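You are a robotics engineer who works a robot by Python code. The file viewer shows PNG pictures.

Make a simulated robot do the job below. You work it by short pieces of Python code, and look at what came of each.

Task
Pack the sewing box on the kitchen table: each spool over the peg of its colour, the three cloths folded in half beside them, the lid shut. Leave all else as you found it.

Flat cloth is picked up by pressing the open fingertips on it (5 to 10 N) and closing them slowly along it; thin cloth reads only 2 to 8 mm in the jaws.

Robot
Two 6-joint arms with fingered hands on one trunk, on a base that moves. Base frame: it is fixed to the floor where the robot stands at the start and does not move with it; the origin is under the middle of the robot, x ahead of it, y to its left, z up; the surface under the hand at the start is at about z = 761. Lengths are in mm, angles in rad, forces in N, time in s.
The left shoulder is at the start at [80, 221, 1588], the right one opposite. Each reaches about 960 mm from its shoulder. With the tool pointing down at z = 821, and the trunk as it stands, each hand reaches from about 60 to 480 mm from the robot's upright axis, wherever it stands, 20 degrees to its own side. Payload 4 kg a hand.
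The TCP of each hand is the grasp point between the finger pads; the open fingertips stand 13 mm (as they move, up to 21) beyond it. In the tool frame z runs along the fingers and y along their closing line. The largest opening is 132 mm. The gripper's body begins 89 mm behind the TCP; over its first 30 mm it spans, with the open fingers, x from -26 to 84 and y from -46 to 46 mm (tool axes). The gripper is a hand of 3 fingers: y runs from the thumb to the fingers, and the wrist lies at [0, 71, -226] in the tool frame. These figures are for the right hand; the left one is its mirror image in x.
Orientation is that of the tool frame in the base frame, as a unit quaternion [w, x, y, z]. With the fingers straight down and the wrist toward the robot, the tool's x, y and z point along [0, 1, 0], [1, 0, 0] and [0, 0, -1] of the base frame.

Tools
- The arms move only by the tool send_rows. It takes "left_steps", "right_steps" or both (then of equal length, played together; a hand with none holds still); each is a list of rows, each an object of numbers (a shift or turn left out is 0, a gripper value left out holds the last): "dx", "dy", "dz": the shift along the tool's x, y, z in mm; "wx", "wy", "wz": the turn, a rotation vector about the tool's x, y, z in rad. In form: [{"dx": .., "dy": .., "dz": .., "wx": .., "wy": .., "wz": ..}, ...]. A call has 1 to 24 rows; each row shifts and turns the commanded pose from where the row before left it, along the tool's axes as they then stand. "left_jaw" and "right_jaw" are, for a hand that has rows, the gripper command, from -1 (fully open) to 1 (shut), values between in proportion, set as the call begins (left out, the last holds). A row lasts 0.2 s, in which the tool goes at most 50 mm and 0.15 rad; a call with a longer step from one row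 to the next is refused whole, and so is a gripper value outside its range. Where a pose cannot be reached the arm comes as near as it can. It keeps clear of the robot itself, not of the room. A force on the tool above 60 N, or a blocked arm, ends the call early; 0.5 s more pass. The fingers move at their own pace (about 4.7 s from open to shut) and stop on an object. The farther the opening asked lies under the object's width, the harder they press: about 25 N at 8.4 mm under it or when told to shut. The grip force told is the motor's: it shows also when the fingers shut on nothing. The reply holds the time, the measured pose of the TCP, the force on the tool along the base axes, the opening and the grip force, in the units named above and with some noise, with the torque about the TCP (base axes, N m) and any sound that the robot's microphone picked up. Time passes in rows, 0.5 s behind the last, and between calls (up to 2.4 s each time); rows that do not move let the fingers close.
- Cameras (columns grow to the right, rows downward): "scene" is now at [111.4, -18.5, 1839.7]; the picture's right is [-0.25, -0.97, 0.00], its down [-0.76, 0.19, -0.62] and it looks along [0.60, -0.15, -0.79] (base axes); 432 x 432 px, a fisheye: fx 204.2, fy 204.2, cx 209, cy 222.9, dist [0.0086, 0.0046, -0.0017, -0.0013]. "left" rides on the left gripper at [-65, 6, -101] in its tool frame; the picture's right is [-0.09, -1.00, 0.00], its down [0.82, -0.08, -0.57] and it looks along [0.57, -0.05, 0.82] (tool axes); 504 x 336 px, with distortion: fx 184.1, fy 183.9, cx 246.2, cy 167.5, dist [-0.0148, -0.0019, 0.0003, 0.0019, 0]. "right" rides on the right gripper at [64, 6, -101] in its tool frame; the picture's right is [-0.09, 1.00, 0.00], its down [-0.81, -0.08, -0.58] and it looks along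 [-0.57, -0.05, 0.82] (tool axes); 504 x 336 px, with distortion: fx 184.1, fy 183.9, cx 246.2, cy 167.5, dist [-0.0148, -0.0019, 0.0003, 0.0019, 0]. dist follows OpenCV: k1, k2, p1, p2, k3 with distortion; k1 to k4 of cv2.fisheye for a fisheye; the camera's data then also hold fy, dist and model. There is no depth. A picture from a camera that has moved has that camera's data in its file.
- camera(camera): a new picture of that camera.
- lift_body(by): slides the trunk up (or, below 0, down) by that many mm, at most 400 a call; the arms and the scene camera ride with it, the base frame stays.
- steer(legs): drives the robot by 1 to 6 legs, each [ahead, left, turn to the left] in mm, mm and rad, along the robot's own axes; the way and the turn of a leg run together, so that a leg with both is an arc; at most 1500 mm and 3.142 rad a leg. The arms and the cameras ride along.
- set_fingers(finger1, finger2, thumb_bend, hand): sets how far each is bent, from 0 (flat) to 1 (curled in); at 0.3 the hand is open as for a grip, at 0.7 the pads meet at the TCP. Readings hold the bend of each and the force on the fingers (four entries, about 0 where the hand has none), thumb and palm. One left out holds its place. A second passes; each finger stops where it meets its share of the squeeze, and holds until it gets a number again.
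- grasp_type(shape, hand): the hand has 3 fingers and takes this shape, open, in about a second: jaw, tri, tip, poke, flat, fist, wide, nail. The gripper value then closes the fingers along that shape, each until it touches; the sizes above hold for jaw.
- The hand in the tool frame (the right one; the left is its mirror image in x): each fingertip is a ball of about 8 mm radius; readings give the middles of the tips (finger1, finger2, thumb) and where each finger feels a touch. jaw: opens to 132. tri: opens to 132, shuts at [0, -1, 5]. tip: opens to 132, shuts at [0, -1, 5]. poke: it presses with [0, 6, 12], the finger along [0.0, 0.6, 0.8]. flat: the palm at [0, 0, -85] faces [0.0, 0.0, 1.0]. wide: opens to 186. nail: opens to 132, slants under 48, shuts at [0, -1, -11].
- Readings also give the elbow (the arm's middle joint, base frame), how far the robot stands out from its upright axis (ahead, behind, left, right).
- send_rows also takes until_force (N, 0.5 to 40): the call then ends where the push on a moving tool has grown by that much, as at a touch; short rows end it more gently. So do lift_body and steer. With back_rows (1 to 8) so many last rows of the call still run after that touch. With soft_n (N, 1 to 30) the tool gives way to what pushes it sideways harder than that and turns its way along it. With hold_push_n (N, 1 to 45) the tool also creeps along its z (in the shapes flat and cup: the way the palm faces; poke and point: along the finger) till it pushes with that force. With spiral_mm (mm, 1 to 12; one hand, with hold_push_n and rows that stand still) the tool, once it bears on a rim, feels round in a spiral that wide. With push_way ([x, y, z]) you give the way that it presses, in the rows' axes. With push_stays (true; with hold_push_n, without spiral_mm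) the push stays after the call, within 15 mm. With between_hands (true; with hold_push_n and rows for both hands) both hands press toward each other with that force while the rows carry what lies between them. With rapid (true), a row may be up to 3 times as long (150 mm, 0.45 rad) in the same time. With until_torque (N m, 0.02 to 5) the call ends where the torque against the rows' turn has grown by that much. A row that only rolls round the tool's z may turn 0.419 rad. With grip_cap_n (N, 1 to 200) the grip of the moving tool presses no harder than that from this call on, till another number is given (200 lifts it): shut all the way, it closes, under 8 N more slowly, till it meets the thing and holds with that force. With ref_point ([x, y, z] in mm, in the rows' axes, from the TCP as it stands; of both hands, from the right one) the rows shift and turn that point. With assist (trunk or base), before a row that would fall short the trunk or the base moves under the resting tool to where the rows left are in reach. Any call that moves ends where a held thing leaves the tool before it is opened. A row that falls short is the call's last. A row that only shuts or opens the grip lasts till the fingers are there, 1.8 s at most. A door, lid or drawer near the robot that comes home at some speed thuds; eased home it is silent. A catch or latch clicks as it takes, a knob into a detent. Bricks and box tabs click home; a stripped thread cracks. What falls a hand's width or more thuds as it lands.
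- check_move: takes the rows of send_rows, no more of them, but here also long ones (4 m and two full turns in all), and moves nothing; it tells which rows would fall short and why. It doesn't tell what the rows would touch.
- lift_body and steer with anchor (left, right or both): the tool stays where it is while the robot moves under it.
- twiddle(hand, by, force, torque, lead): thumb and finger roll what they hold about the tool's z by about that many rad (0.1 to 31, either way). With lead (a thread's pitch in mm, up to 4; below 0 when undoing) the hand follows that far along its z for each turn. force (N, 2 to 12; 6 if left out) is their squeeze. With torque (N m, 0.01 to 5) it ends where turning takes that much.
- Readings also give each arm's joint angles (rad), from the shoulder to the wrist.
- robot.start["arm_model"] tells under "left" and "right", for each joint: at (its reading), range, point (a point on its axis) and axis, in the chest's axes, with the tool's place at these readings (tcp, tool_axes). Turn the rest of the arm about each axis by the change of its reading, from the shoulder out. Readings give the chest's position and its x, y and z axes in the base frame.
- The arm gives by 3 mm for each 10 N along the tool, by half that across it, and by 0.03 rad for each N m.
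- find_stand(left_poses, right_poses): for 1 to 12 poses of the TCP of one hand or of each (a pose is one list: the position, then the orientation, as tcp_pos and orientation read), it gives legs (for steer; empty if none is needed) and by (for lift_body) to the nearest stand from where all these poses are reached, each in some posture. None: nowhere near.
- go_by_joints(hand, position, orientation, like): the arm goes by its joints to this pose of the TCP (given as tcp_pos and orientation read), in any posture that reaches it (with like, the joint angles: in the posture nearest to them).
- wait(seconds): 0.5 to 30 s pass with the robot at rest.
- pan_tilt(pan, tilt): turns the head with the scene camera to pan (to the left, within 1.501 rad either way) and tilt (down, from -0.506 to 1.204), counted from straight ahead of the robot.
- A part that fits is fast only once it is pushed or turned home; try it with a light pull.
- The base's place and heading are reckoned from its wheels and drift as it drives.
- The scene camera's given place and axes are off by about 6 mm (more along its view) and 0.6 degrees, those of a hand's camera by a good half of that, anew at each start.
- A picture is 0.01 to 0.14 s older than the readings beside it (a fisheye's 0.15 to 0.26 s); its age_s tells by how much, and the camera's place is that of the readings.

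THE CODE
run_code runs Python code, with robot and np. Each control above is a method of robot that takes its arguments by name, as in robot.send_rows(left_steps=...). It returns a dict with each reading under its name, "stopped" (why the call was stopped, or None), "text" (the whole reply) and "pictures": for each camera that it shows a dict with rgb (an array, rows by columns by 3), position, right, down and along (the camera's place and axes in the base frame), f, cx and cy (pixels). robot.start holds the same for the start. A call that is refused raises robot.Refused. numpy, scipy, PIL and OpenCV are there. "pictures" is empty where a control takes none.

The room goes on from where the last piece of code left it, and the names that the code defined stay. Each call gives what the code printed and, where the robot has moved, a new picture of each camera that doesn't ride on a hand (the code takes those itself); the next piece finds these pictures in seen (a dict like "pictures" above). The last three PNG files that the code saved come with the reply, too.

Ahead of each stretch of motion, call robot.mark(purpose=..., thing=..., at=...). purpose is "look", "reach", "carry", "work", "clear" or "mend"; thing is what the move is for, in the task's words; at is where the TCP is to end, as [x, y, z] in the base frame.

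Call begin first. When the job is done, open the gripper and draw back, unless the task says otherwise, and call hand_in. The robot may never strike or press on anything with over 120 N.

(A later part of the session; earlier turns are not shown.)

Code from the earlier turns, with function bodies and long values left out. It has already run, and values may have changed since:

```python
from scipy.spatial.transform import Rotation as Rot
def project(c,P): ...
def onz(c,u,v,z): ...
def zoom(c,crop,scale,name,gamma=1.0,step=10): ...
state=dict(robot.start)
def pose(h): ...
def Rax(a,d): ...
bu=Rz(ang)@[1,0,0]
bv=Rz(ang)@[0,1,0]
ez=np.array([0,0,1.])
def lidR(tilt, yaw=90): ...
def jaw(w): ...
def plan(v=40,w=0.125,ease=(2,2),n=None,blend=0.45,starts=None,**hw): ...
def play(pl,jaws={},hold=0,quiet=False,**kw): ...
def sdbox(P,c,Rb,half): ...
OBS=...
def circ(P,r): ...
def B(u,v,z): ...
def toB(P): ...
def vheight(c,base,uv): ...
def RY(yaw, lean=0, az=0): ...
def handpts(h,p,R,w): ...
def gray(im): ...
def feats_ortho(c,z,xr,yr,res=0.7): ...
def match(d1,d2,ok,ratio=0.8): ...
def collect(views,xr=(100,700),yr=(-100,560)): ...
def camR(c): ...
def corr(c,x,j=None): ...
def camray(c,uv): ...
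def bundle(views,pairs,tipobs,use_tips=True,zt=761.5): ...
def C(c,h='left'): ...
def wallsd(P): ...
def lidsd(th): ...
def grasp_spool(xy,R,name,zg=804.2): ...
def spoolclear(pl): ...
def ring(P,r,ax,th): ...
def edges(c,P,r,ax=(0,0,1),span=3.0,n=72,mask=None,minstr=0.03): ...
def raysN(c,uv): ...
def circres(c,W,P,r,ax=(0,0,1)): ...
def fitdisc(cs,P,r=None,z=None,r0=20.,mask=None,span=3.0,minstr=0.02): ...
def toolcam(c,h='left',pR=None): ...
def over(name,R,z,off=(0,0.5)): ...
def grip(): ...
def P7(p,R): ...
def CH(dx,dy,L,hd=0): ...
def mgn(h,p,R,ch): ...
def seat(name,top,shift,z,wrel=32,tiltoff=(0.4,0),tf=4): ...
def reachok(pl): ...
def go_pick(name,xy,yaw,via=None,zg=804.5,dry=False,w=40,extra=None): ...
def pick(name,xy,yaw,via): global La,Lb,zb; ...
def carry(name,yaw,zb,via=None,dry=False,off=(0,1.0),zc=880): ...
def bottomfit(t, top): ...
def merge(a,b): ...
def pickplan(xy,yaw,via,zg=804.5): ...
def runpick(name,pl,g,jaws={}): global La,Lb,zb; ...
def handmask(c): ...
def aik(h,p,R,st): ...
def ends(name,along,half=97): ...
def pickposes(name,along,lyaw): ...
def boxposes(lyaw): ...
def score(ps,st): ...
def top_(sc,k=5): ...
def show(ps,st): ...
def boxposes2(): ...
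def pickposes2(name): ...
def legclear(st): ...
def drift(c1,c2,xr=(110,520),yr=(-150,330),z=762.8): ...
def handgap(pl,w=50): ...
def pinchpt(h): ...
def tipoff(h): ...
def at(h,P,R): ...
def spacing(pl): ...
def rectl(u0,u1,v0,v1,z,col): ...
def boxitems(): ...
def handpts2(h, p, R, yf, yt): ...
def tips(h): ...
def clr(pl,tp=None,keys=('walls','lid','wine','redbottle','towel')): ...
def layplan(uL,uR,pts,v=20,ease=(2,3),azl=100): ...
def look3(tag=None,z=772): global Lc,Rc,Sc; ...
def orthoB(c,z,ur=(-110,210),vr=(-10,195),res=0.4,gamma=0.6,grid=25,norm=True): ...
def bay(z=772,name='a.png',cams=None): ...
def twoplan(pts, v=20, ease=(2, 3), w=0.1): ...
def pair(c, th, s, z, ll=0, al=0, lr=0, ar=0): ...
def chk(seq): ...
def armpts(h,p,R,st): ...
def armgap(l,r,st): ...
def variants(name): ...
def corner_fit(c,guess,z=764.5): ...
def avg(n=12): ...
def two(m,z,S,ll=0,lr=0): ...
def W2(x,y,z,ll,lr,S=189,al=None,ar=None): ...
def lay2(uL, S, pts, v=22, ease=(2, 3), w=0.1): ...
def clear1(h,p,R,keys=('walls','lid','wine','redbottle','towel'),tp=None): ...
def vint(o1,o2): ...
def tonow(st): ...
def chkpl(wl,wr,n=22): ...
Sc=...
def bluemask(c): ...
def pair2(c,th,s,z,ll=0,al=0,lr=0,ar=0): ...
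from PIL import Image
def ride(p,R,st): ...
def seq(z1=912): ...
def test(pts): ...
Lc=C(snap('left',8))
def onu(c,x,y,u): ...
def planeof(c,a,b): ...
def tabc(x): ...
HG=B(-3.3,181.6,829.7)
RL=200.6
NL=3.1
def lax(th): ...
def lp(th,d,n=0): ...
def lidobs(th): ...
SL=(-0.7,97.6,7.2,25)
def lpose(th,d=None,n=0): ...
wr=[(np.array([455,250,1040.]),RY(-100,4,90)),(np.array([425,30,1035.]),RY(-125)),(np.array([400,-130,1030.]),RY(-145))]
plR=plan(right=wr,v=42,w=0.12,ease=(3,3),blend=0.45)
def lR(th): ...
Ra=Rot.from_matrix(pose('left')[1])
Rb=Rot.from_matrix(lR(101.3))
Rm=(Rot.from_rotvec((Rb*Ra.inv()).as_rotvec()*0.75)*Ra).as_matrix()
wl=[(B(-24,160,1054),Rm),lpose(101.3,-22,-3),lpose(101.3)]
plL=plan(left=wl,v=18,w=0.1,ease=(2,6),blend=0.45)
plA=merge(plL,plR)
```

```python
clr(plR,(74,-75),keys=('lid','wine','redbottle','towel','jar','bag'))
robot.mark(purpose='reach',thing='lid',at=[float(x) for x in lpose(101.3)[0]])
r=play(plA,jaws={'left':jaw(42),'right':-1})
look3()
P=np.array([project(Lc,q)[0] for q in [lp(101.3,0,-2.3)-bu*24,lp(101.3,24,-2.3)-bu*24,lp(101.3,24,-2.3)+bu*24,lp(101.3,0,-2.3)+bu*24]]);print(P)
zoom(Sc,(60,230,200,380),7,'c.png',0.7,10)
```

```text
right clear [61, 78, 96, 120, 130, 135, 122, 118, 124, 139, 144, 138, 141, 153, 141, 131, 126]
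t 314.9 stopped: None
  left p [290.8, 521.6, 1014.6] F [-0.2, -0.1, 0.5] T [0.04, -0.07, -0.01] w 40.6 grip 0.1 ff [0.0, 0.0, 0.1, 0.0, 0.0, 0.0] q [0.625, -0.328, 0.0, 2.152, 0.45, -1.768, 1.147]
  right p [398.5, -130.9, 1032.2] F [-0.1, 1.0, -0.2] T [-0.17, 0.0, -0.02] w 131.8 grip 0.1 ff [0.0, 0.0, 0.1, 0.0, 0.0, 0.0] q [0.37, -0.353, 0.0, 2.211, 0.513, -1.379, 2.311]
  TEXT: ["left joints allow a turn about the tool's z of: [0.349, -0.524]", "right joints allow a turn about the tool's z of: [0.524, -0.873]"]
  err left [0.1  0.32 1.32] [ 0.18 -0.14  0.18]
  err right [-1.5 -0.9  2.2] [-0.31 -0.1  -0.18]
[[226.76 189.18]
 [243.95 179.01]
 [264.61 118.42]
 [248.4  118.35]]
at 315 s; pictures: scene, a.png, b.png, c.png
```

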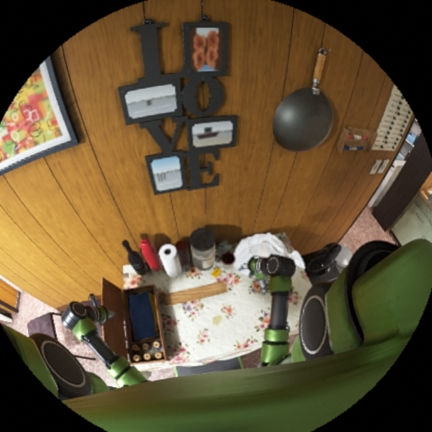

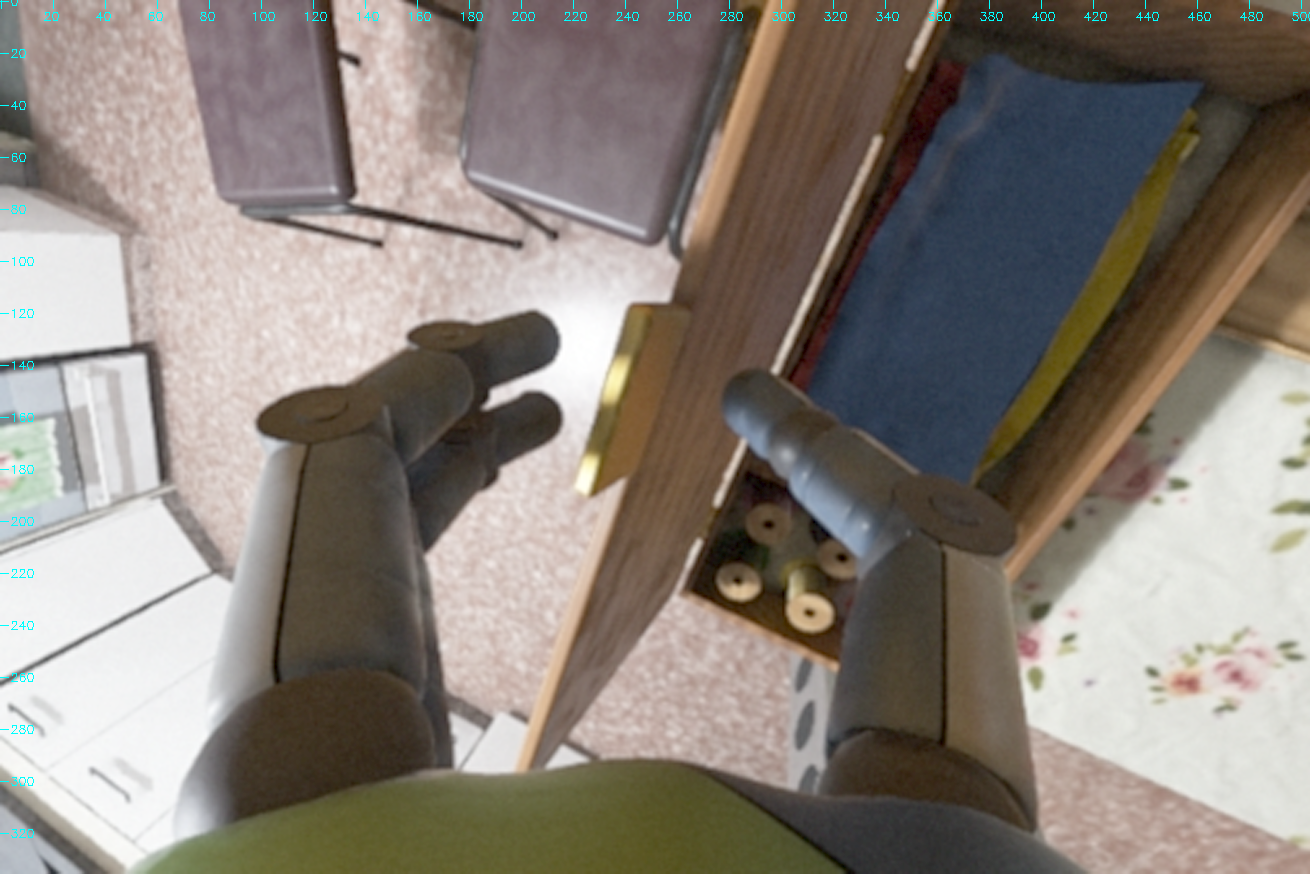

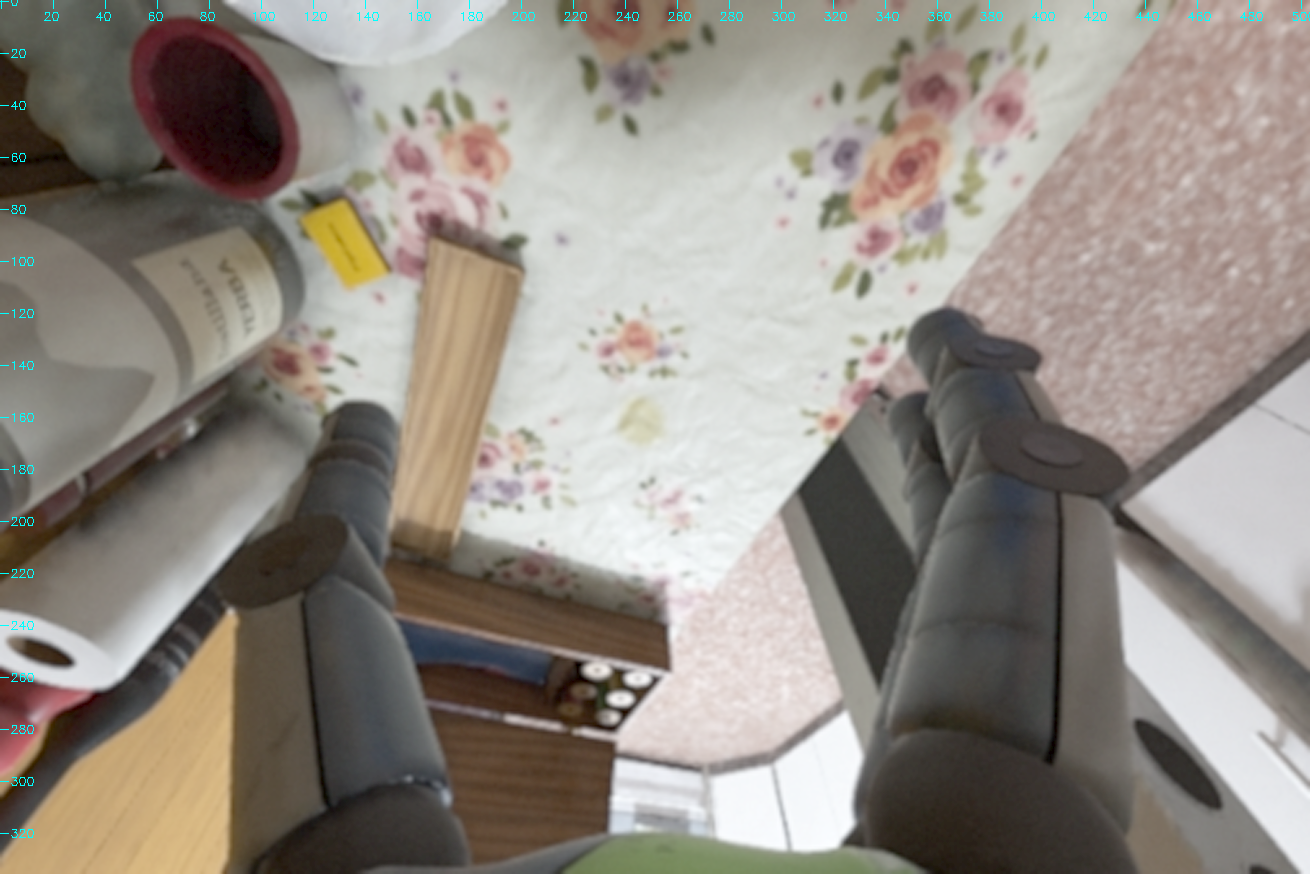

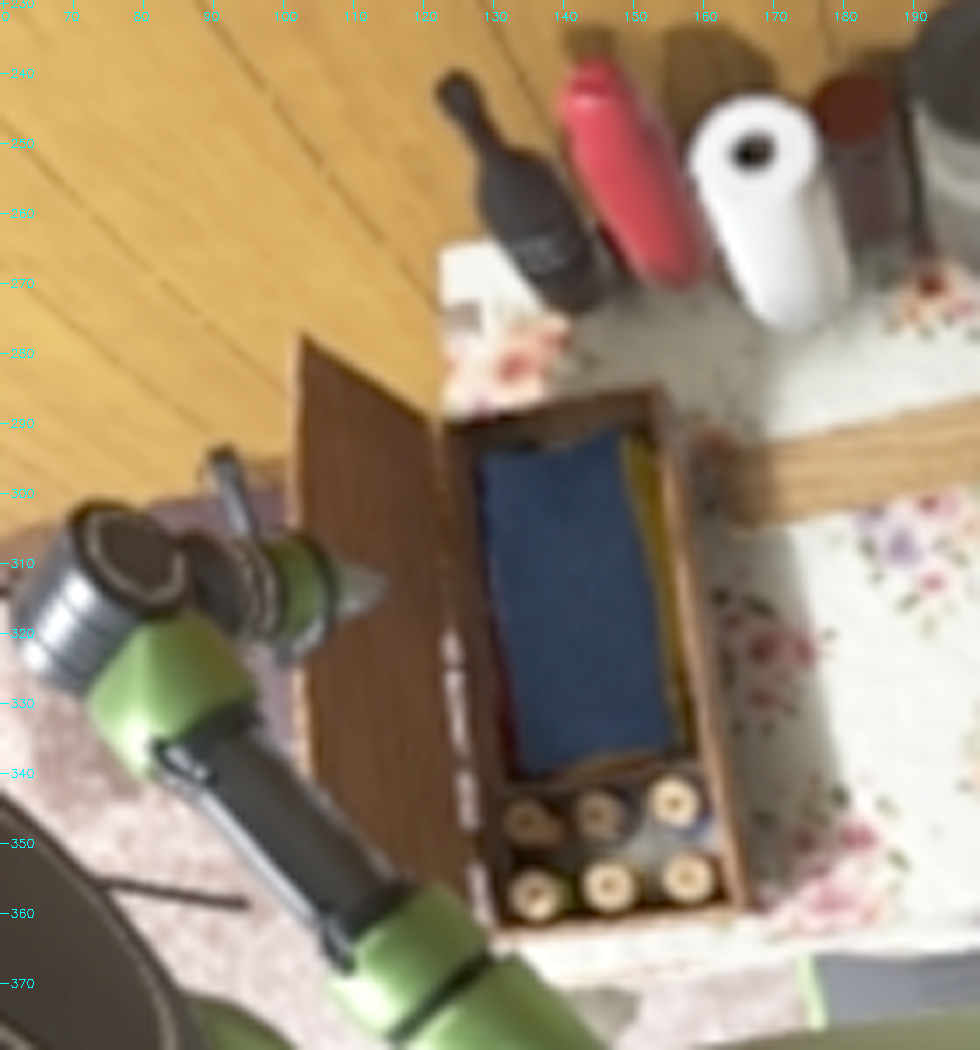

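```python
print('blue far corner',onu(Lc,461,32,184))
pl=plan(left=[lpose(t) for t in np.linspace(101.3,10,14)[1:]],v=18,w=0.1,ease=(3,3),blend=0.45)
st,T=pl;print(len(T['left']))
ok=reachok(pl)
if ok:
    robot.mark(purpose='work',thing='lid',at=[float(x) for x in lpose(0)[0]])
    N=len(T['left']);h=max(0,min(3,24-N))
    r=play((st,{'left':[st['left']]*h+list(T['left'])}),jaws={'left':jaw(13.5)})
    look3();zoom(Sc,(90,250,230,390),7,'c.png',0.7,10)
    print(np.array([project(Lc,q)[0] for q in [lp(10,0,2.3)-bu*24,lp(10,22,2.3)-bu*24,lp(10,22,2.3)+bu*24,lp(10,0,2.3)+bu*24]]))
```

```text
blue far corner [184.    44.7  778.83]
20
t 320.4 stopped: None
  left p [318.9, 298.1, 867.6] F [-2.4, 1.5, -2.1] T [0.12, -0.31, -0.31] w 14.6 grip 0.0 ff [0.0, 0.0, 0.0, 0.0, 0.9, 0.1] q [-0.735, 0.009, 0.0, 1.199, -0.34, -1.463, 2.435]
  TEXT: ["left joints allow a turn about the tool's z of: [1.396, -0.524]"]
  err left [ 0.08 -0.04  0.42] [-0.06 -0.04  0.01]
[[243.1  191.15]
 [235.8  172.22]
 [245.38 113.11]
 [256.15 127.24]]
at 320 s; pictures: scene, a.png, b.png, c.png
```

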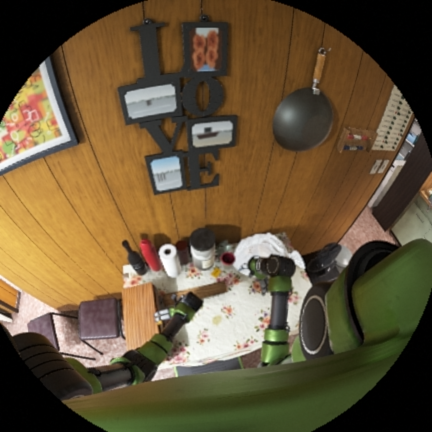

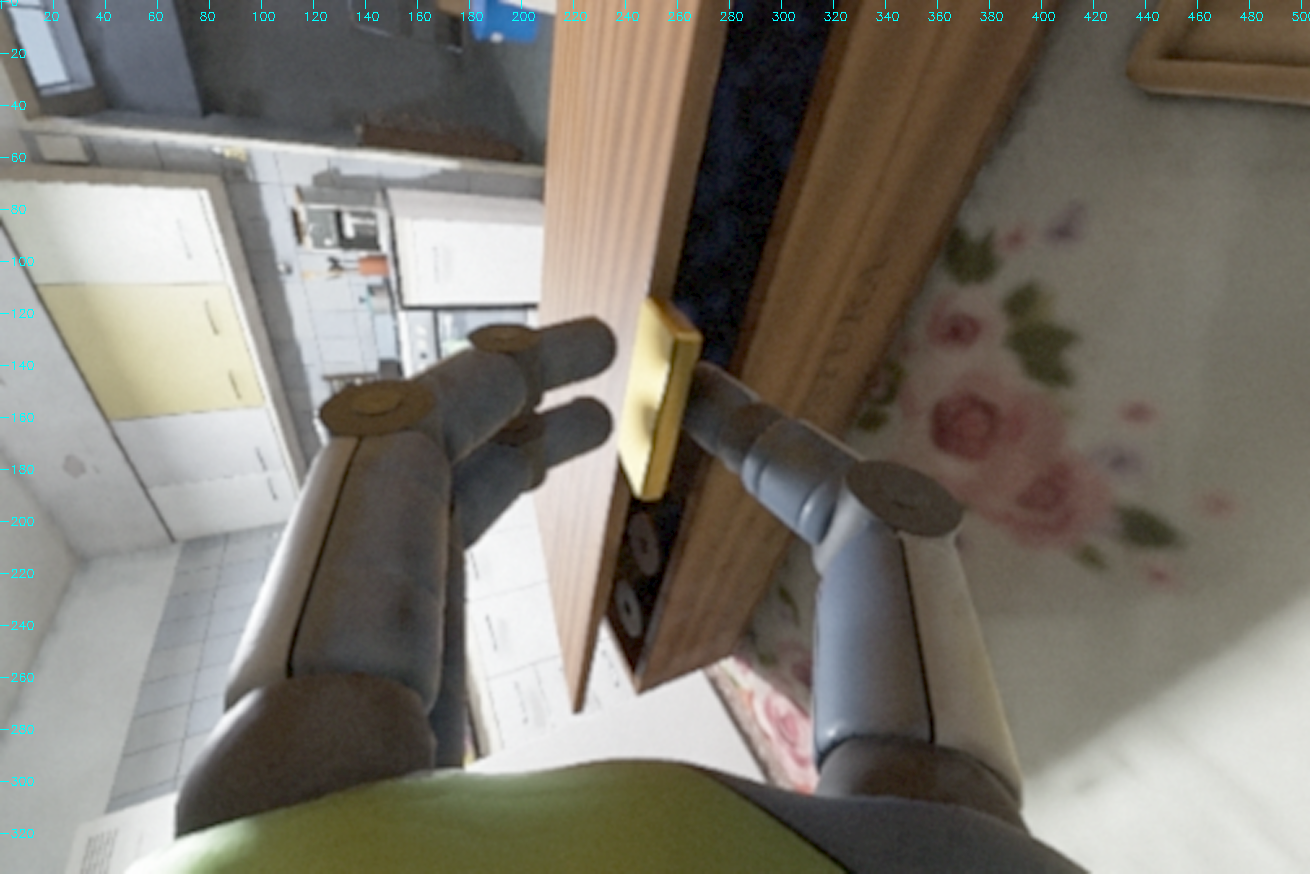

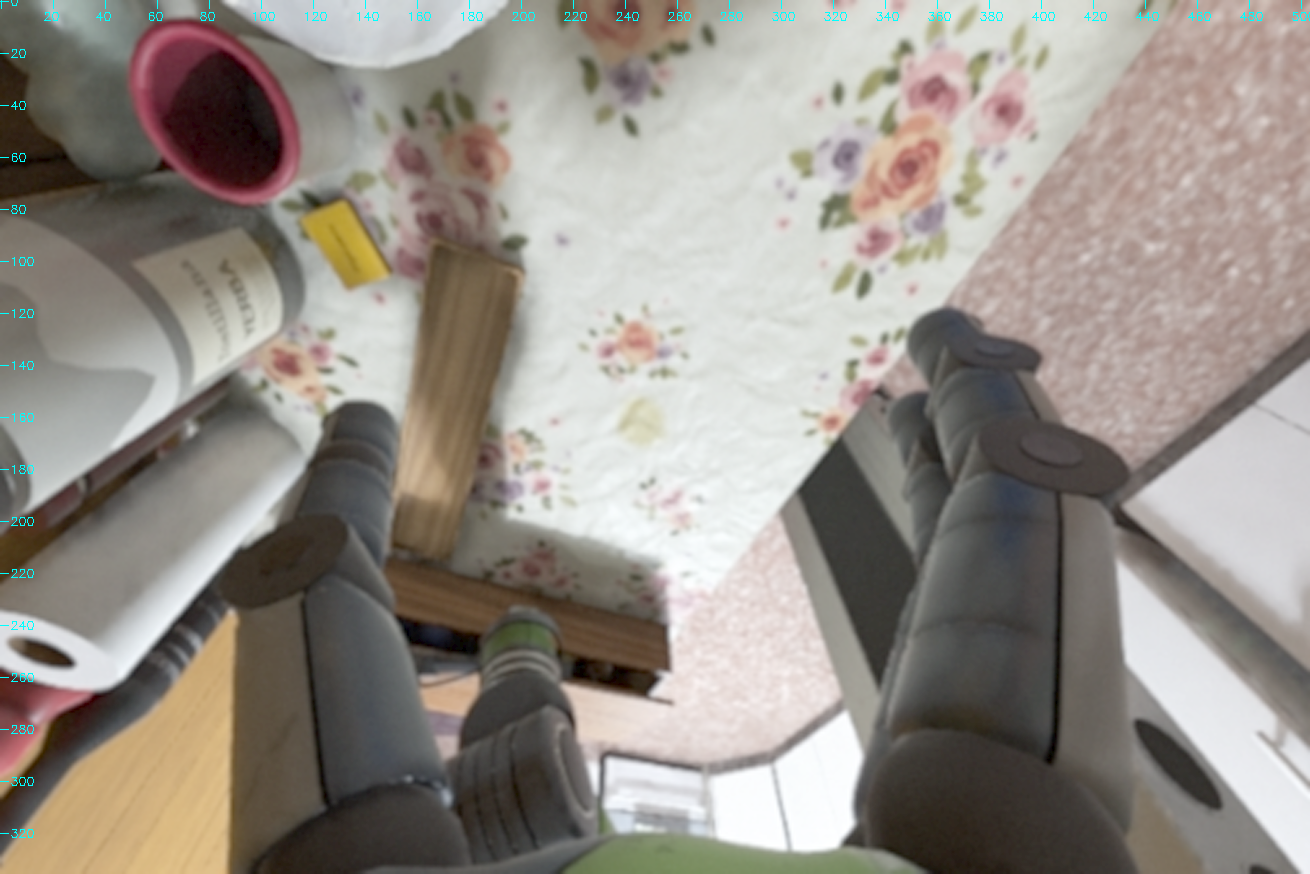

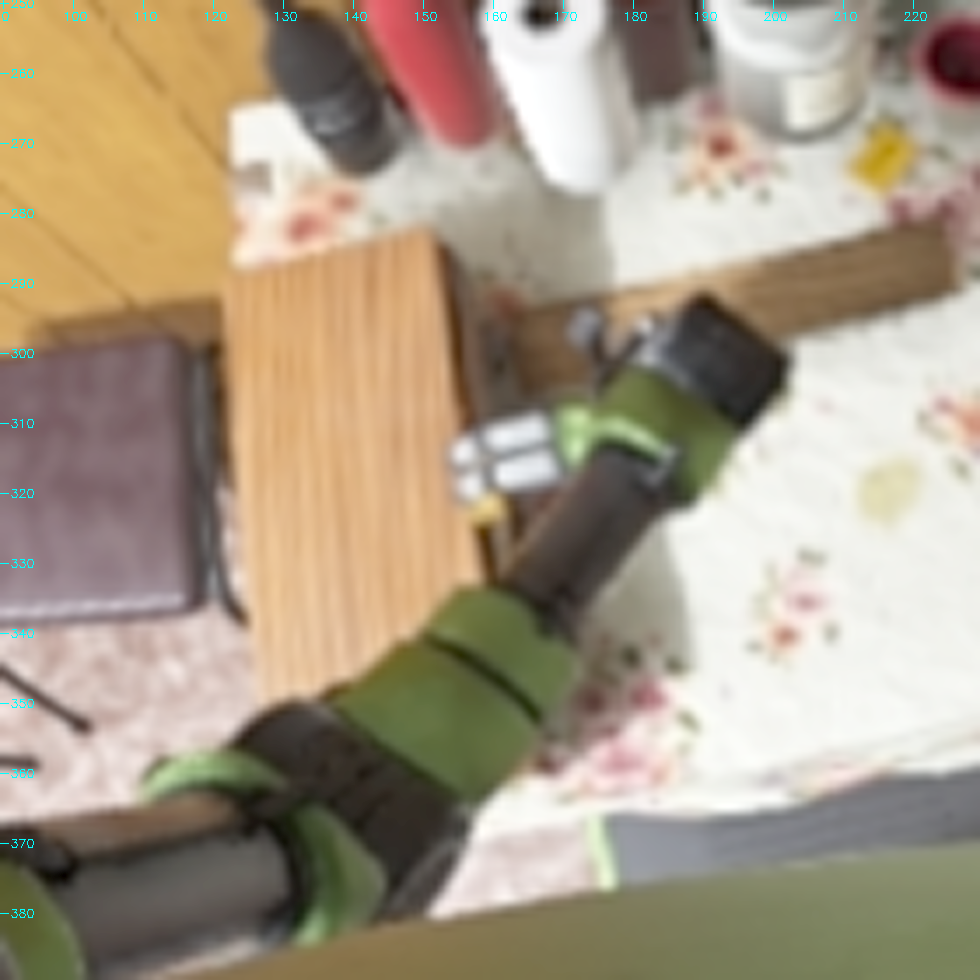

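```python
pl=plan(left=[lpose(t) for t in (6,3,-0.2)],v=6,w=0.05,ease=(2,5),blend=0.45)
print(len(pl[1]['left']))
if reachok(pl):
    robot.mark(purpose='work',thing='lid',at=[float(x) for x in lpose(-0.2)[0]])
    r=play(pl);print(r['text'][-600:])
    look3();zoom(Lc,(180,0,400,300),3.5,'b.png',0.7,10)
```

```text
10
t 322.8 stopped: None
  left p [319.5, 293.6, 833.5] F [-1.9, 1.3, -1.5] T [0.22, -0.24, -0.26] w 14.3 grip 0.0 ff [0.0, 0.1, 0.0, 0.0, 0.0, 0.1] q [-0.766, 0.136, 0.0, 0.88, -0.387, -1.353, 2.531]
  TEXT: ["left joints allow a turn about the tool's z of: [0.698, -0.349]", 'heard: thud']
  err left [ 0.15 -0.23 -0.33] [-0.14 -0.11  0.02]
3, 0.3]
right_finger forces: [0.0, 0.0, 0.0, 0.1, 0.0, 0.1]
right_fingertips: [[12.1, 74.8, 4.8], [-12.0, 74.0, 5.0], [0.3, -76.2, 4.2]]
right_joint angles: [0.37, -0.354, 0.0, 2.211, 0.513, -1.379, 2.311]
right_elbow: [11.0, -87.0, 1198.0]
left joints allow a turn about the tool's z of: [0.698, -0.349]
trunk travel left (down, up): [-816.0, 24.0]
robot x, y, heading: [-0.7, 97.5, 0.126]
stands out: [450.0, 290.0, 320.0, 370.0]
chest position: [-2.2, 98.6, 1562.9]
chest axes: [[0.9927, 0.121, -0.0012], [-0.121, 0.9927, 0.0005], [0.0012, -0.0004, 1.0]]
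head pan, tilt: [-0.25, 0.901]
heard: thud
at 323 s; pictures: scene, a.png, c.png, b.png
```

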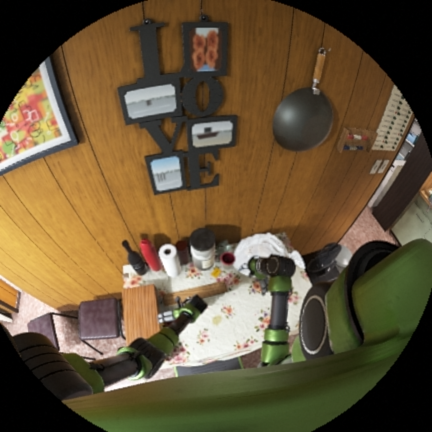

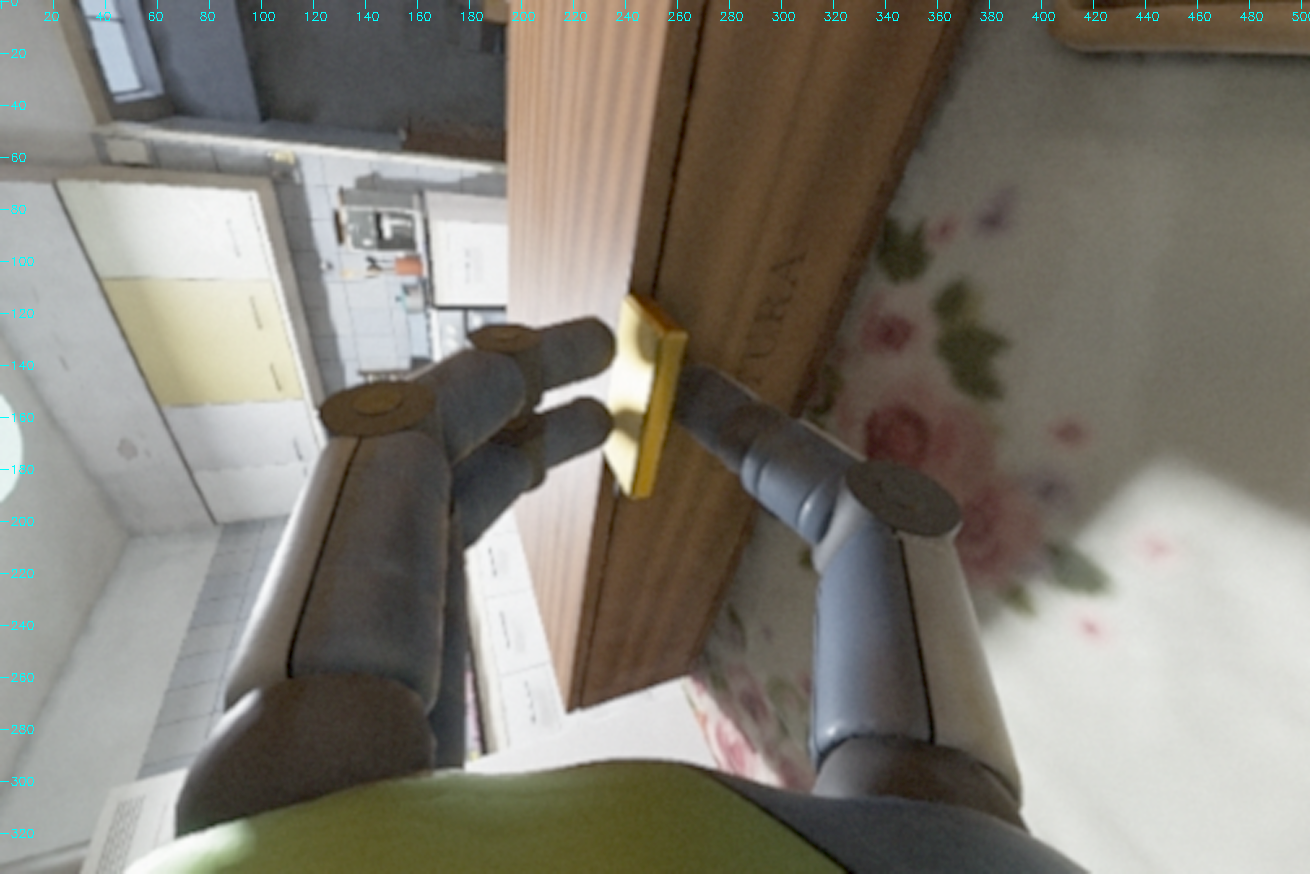

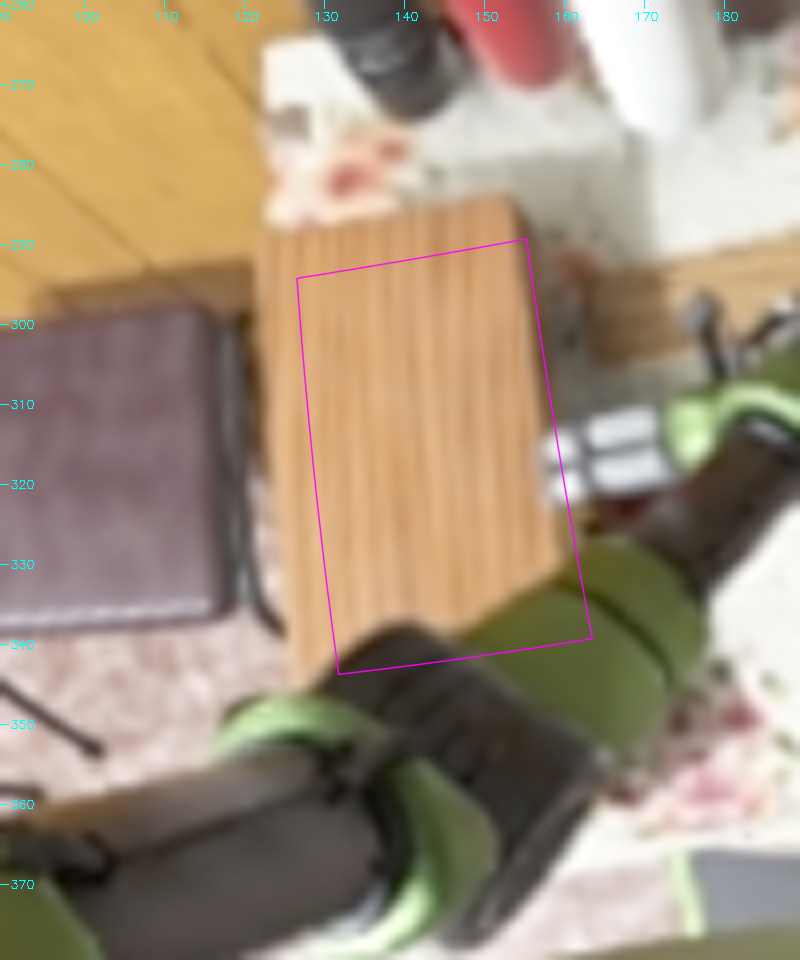

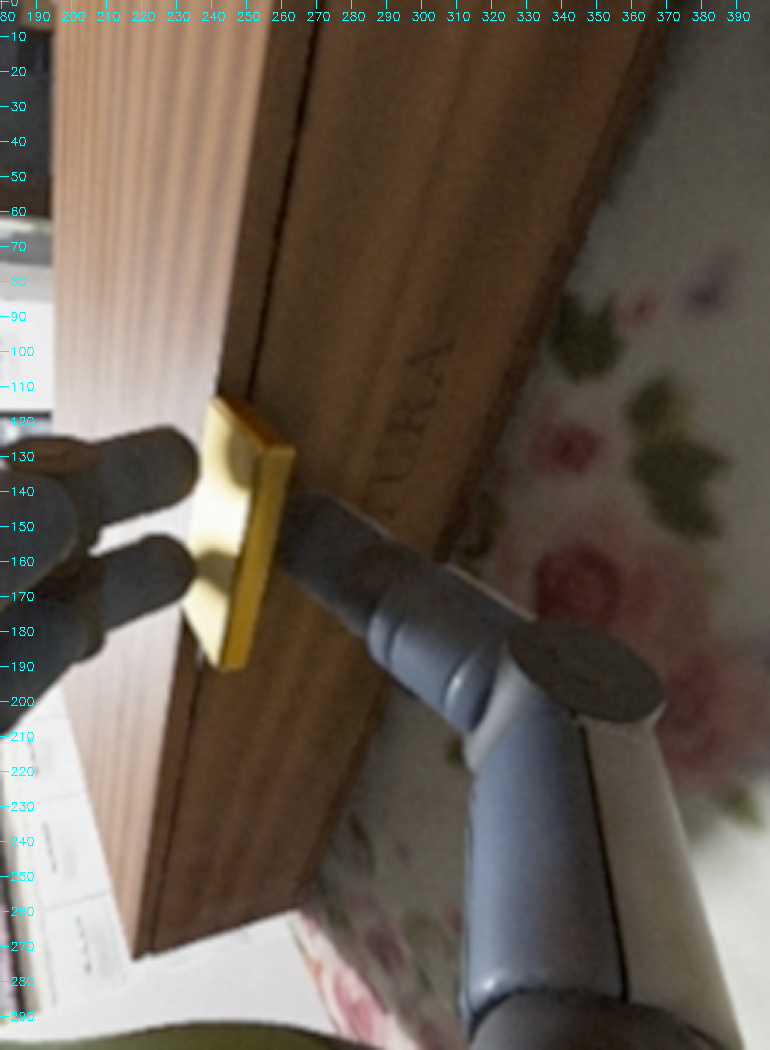

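```python
OBS['lid']=lidobs(0)
p0,R0=pose('left')
wl=[(p0-bv*38+ez*1,R0),(B(-8,-85,880),lidR(34,94)),(B(-12,-110,950),lidR(48,94))]
pl=plan(left=wl,v=20,w=0.1,ease=(4,4),blend=0.4)
T=pl[1]['left'];print(len(T))
tp=lambda i:(min(74,15+4.5*i),-min(75,15+4.5*i))
for k in ('lid','walls','table','spools'): clr(pl,tp,keys=(k,))
gaps=[int(armgap(a,pose('right'),SL)) for a in T];print(gaps)
if reachok(pl) and min(gaps)>40:
    robot.mark(purpose='clear',thing='lid',at=[float(x) for x in T[-1][0]])
    r=play(pl,jaws={'left':-1})
    look3();zoom(Sc,(90,230,330,400),5,'c.png',0.7,10)
```

```text
13
left clear [1, 6, 10, 21, 39, 58, 76, 91, 107, 121, 132, 141, 146]
left clear [9, 15, 24, 38, 57, 75, 93, 110, 128, 142, 153, 160, 165]
left clear [36, 34, 32, 35, 49, 61, 74, 89, 104, 117, 125, 130, 131]
left clear [70, 69, 68, 69, 77, 88, 96, 107, 119, 129, 136, 140, 141]
[189, 183, 173, 160, 144, 132, 125, 123, 125, 130, 134, 137, 138]
t 326.0 stopped: None
  left p [322.0, 193.2, 950.0] F [-1.3, 0.7, -1.0] T [0.07, -0.24, -0.15] w 131.4 grip 0.1 ff [0.0, 0.0, 0.1, 0.0, 0.0, 0.0] q [-0.819, -0.045, 0.0, 1.663, -0.059, -1.618, 2.435]
  TEXT: ["left joints allow a turn about the tool's z of: [0.698, -0.524]"]
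  err left [-0.84 -0.5   0.  ] [ 0.29  0.24 -0.33]
at 326 s; pictures: scene, a.png, b.png, c.png
```

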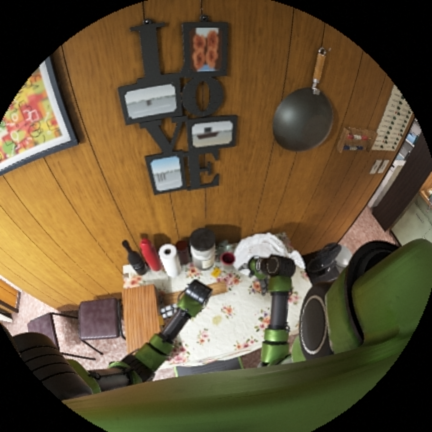

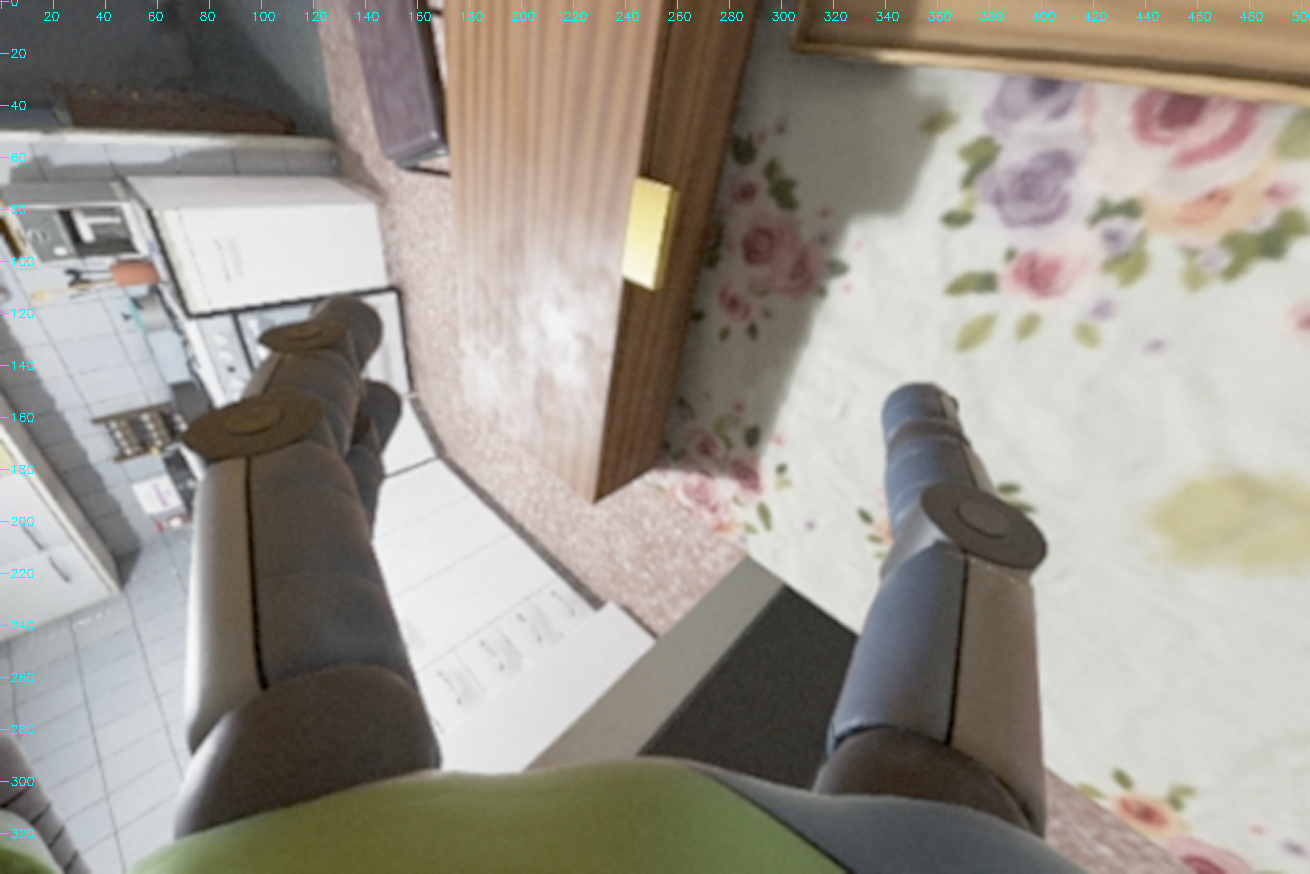

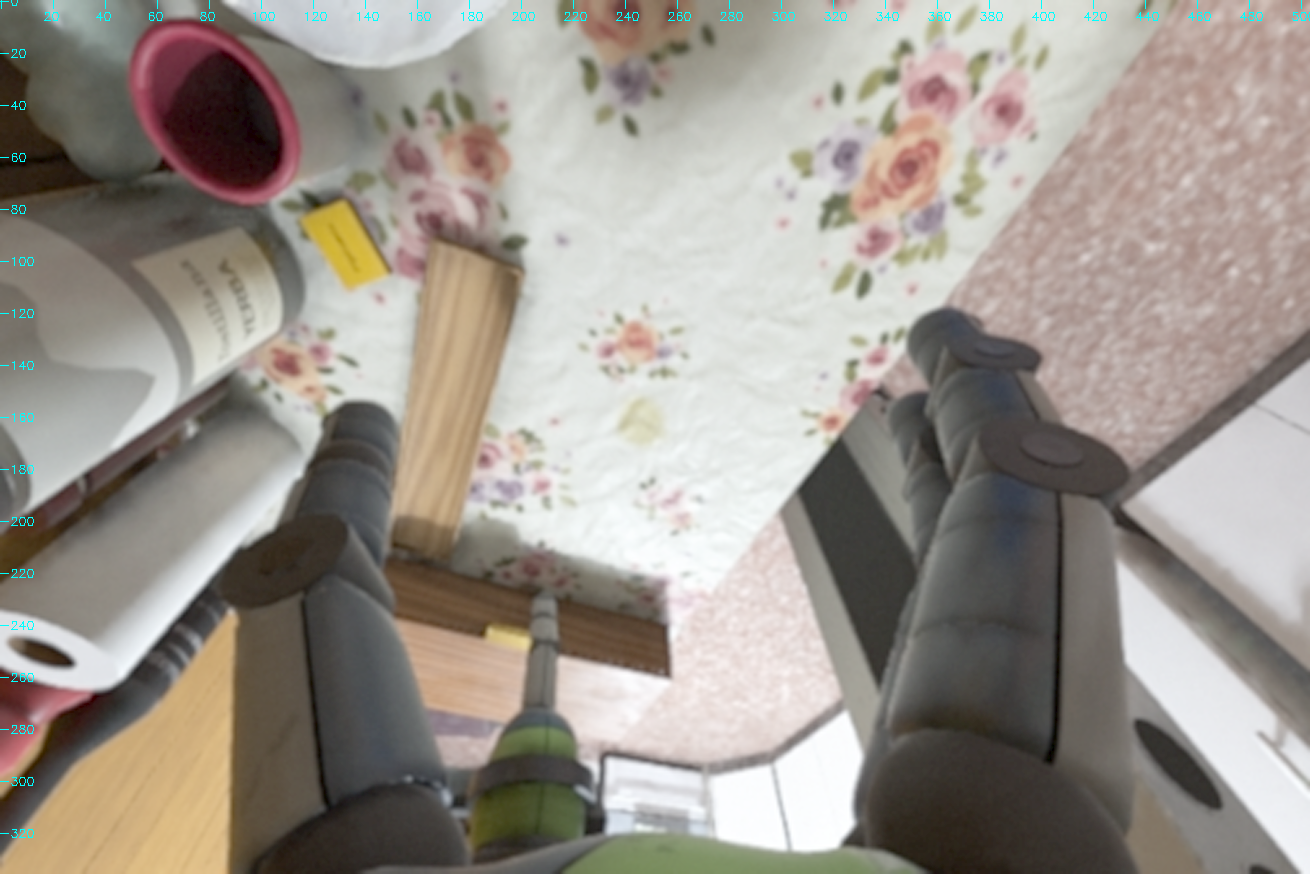

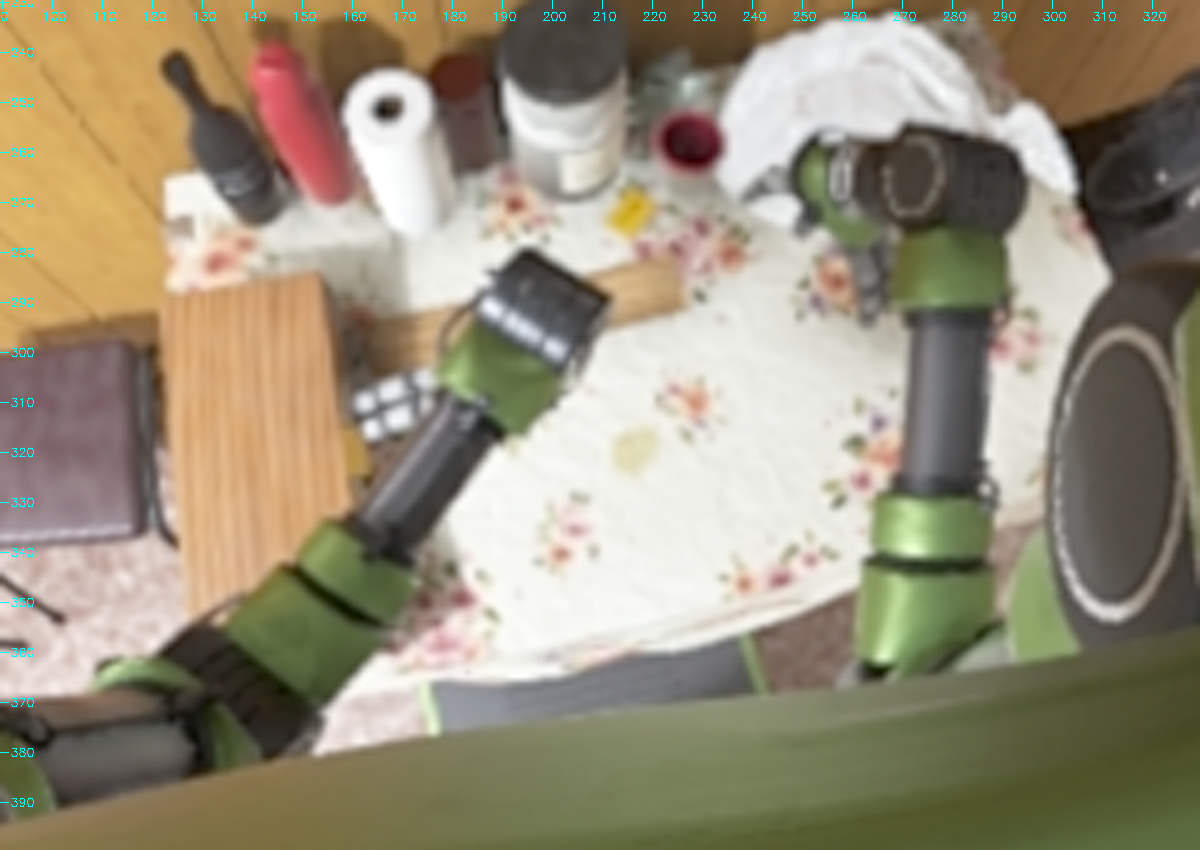

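```python
S00=robot.start['pictures']['scene']
import cv2
def orth(c,z,xr=(60,760),yr=(-560,560),s=1.3):
    X,Y=np.meshgrid(np.arange(xr[1],xr[0],-s),np.arange(yr[1],yr[0],-s),indexing='ij')
    P=np.c_[X.ravel(),Y.ravel(),np.full(X.size,z)];uv=project(c,P).astype(np.float32)
    return cv2.remap(np.asarray(c['rgb']).astype(np.uint8),uv[:,0].reshape(X.shape),uv[:,1].reshape(X.shape),cv2.INTER_CUBIC)
try:
    a,b=orth(S00,765),orth(Sc,765)
    im=np.vstack([a,b]).copy()
    for k in range(0,im.shape[1],77): im[:,k]=(0,200,255)
    for off in (0,a.shape[0]):
        for k in range(0,a.shape[0],77): im[off+k]=(0,200,255)
    Image.fromarray(im).save('a.png')
except Exception as e: print(e)
print('tab outer corners now',toB(onz(Lc,257,71,835)),toB(onz(Lc,250,110,835)))
```

```text
(c, z, xr, yr, res=1.0, name=None, grid=50, gain=1.0, gamma=1.0)
tab outer corners now [ 20.83 -16.9  835.  ] [-28.41 -15.92 835.  ]
at 326 s; pictures: a.png
```

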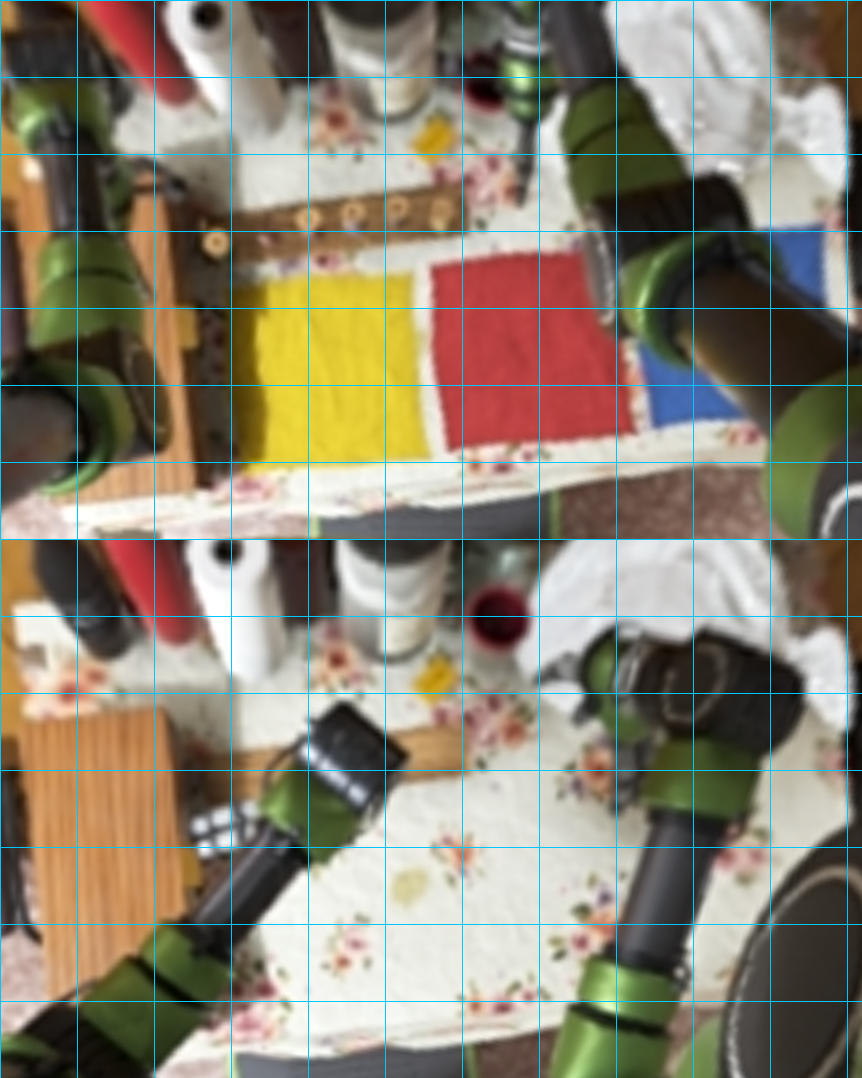

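Request:
hand_in()

```text
Handed in.
```

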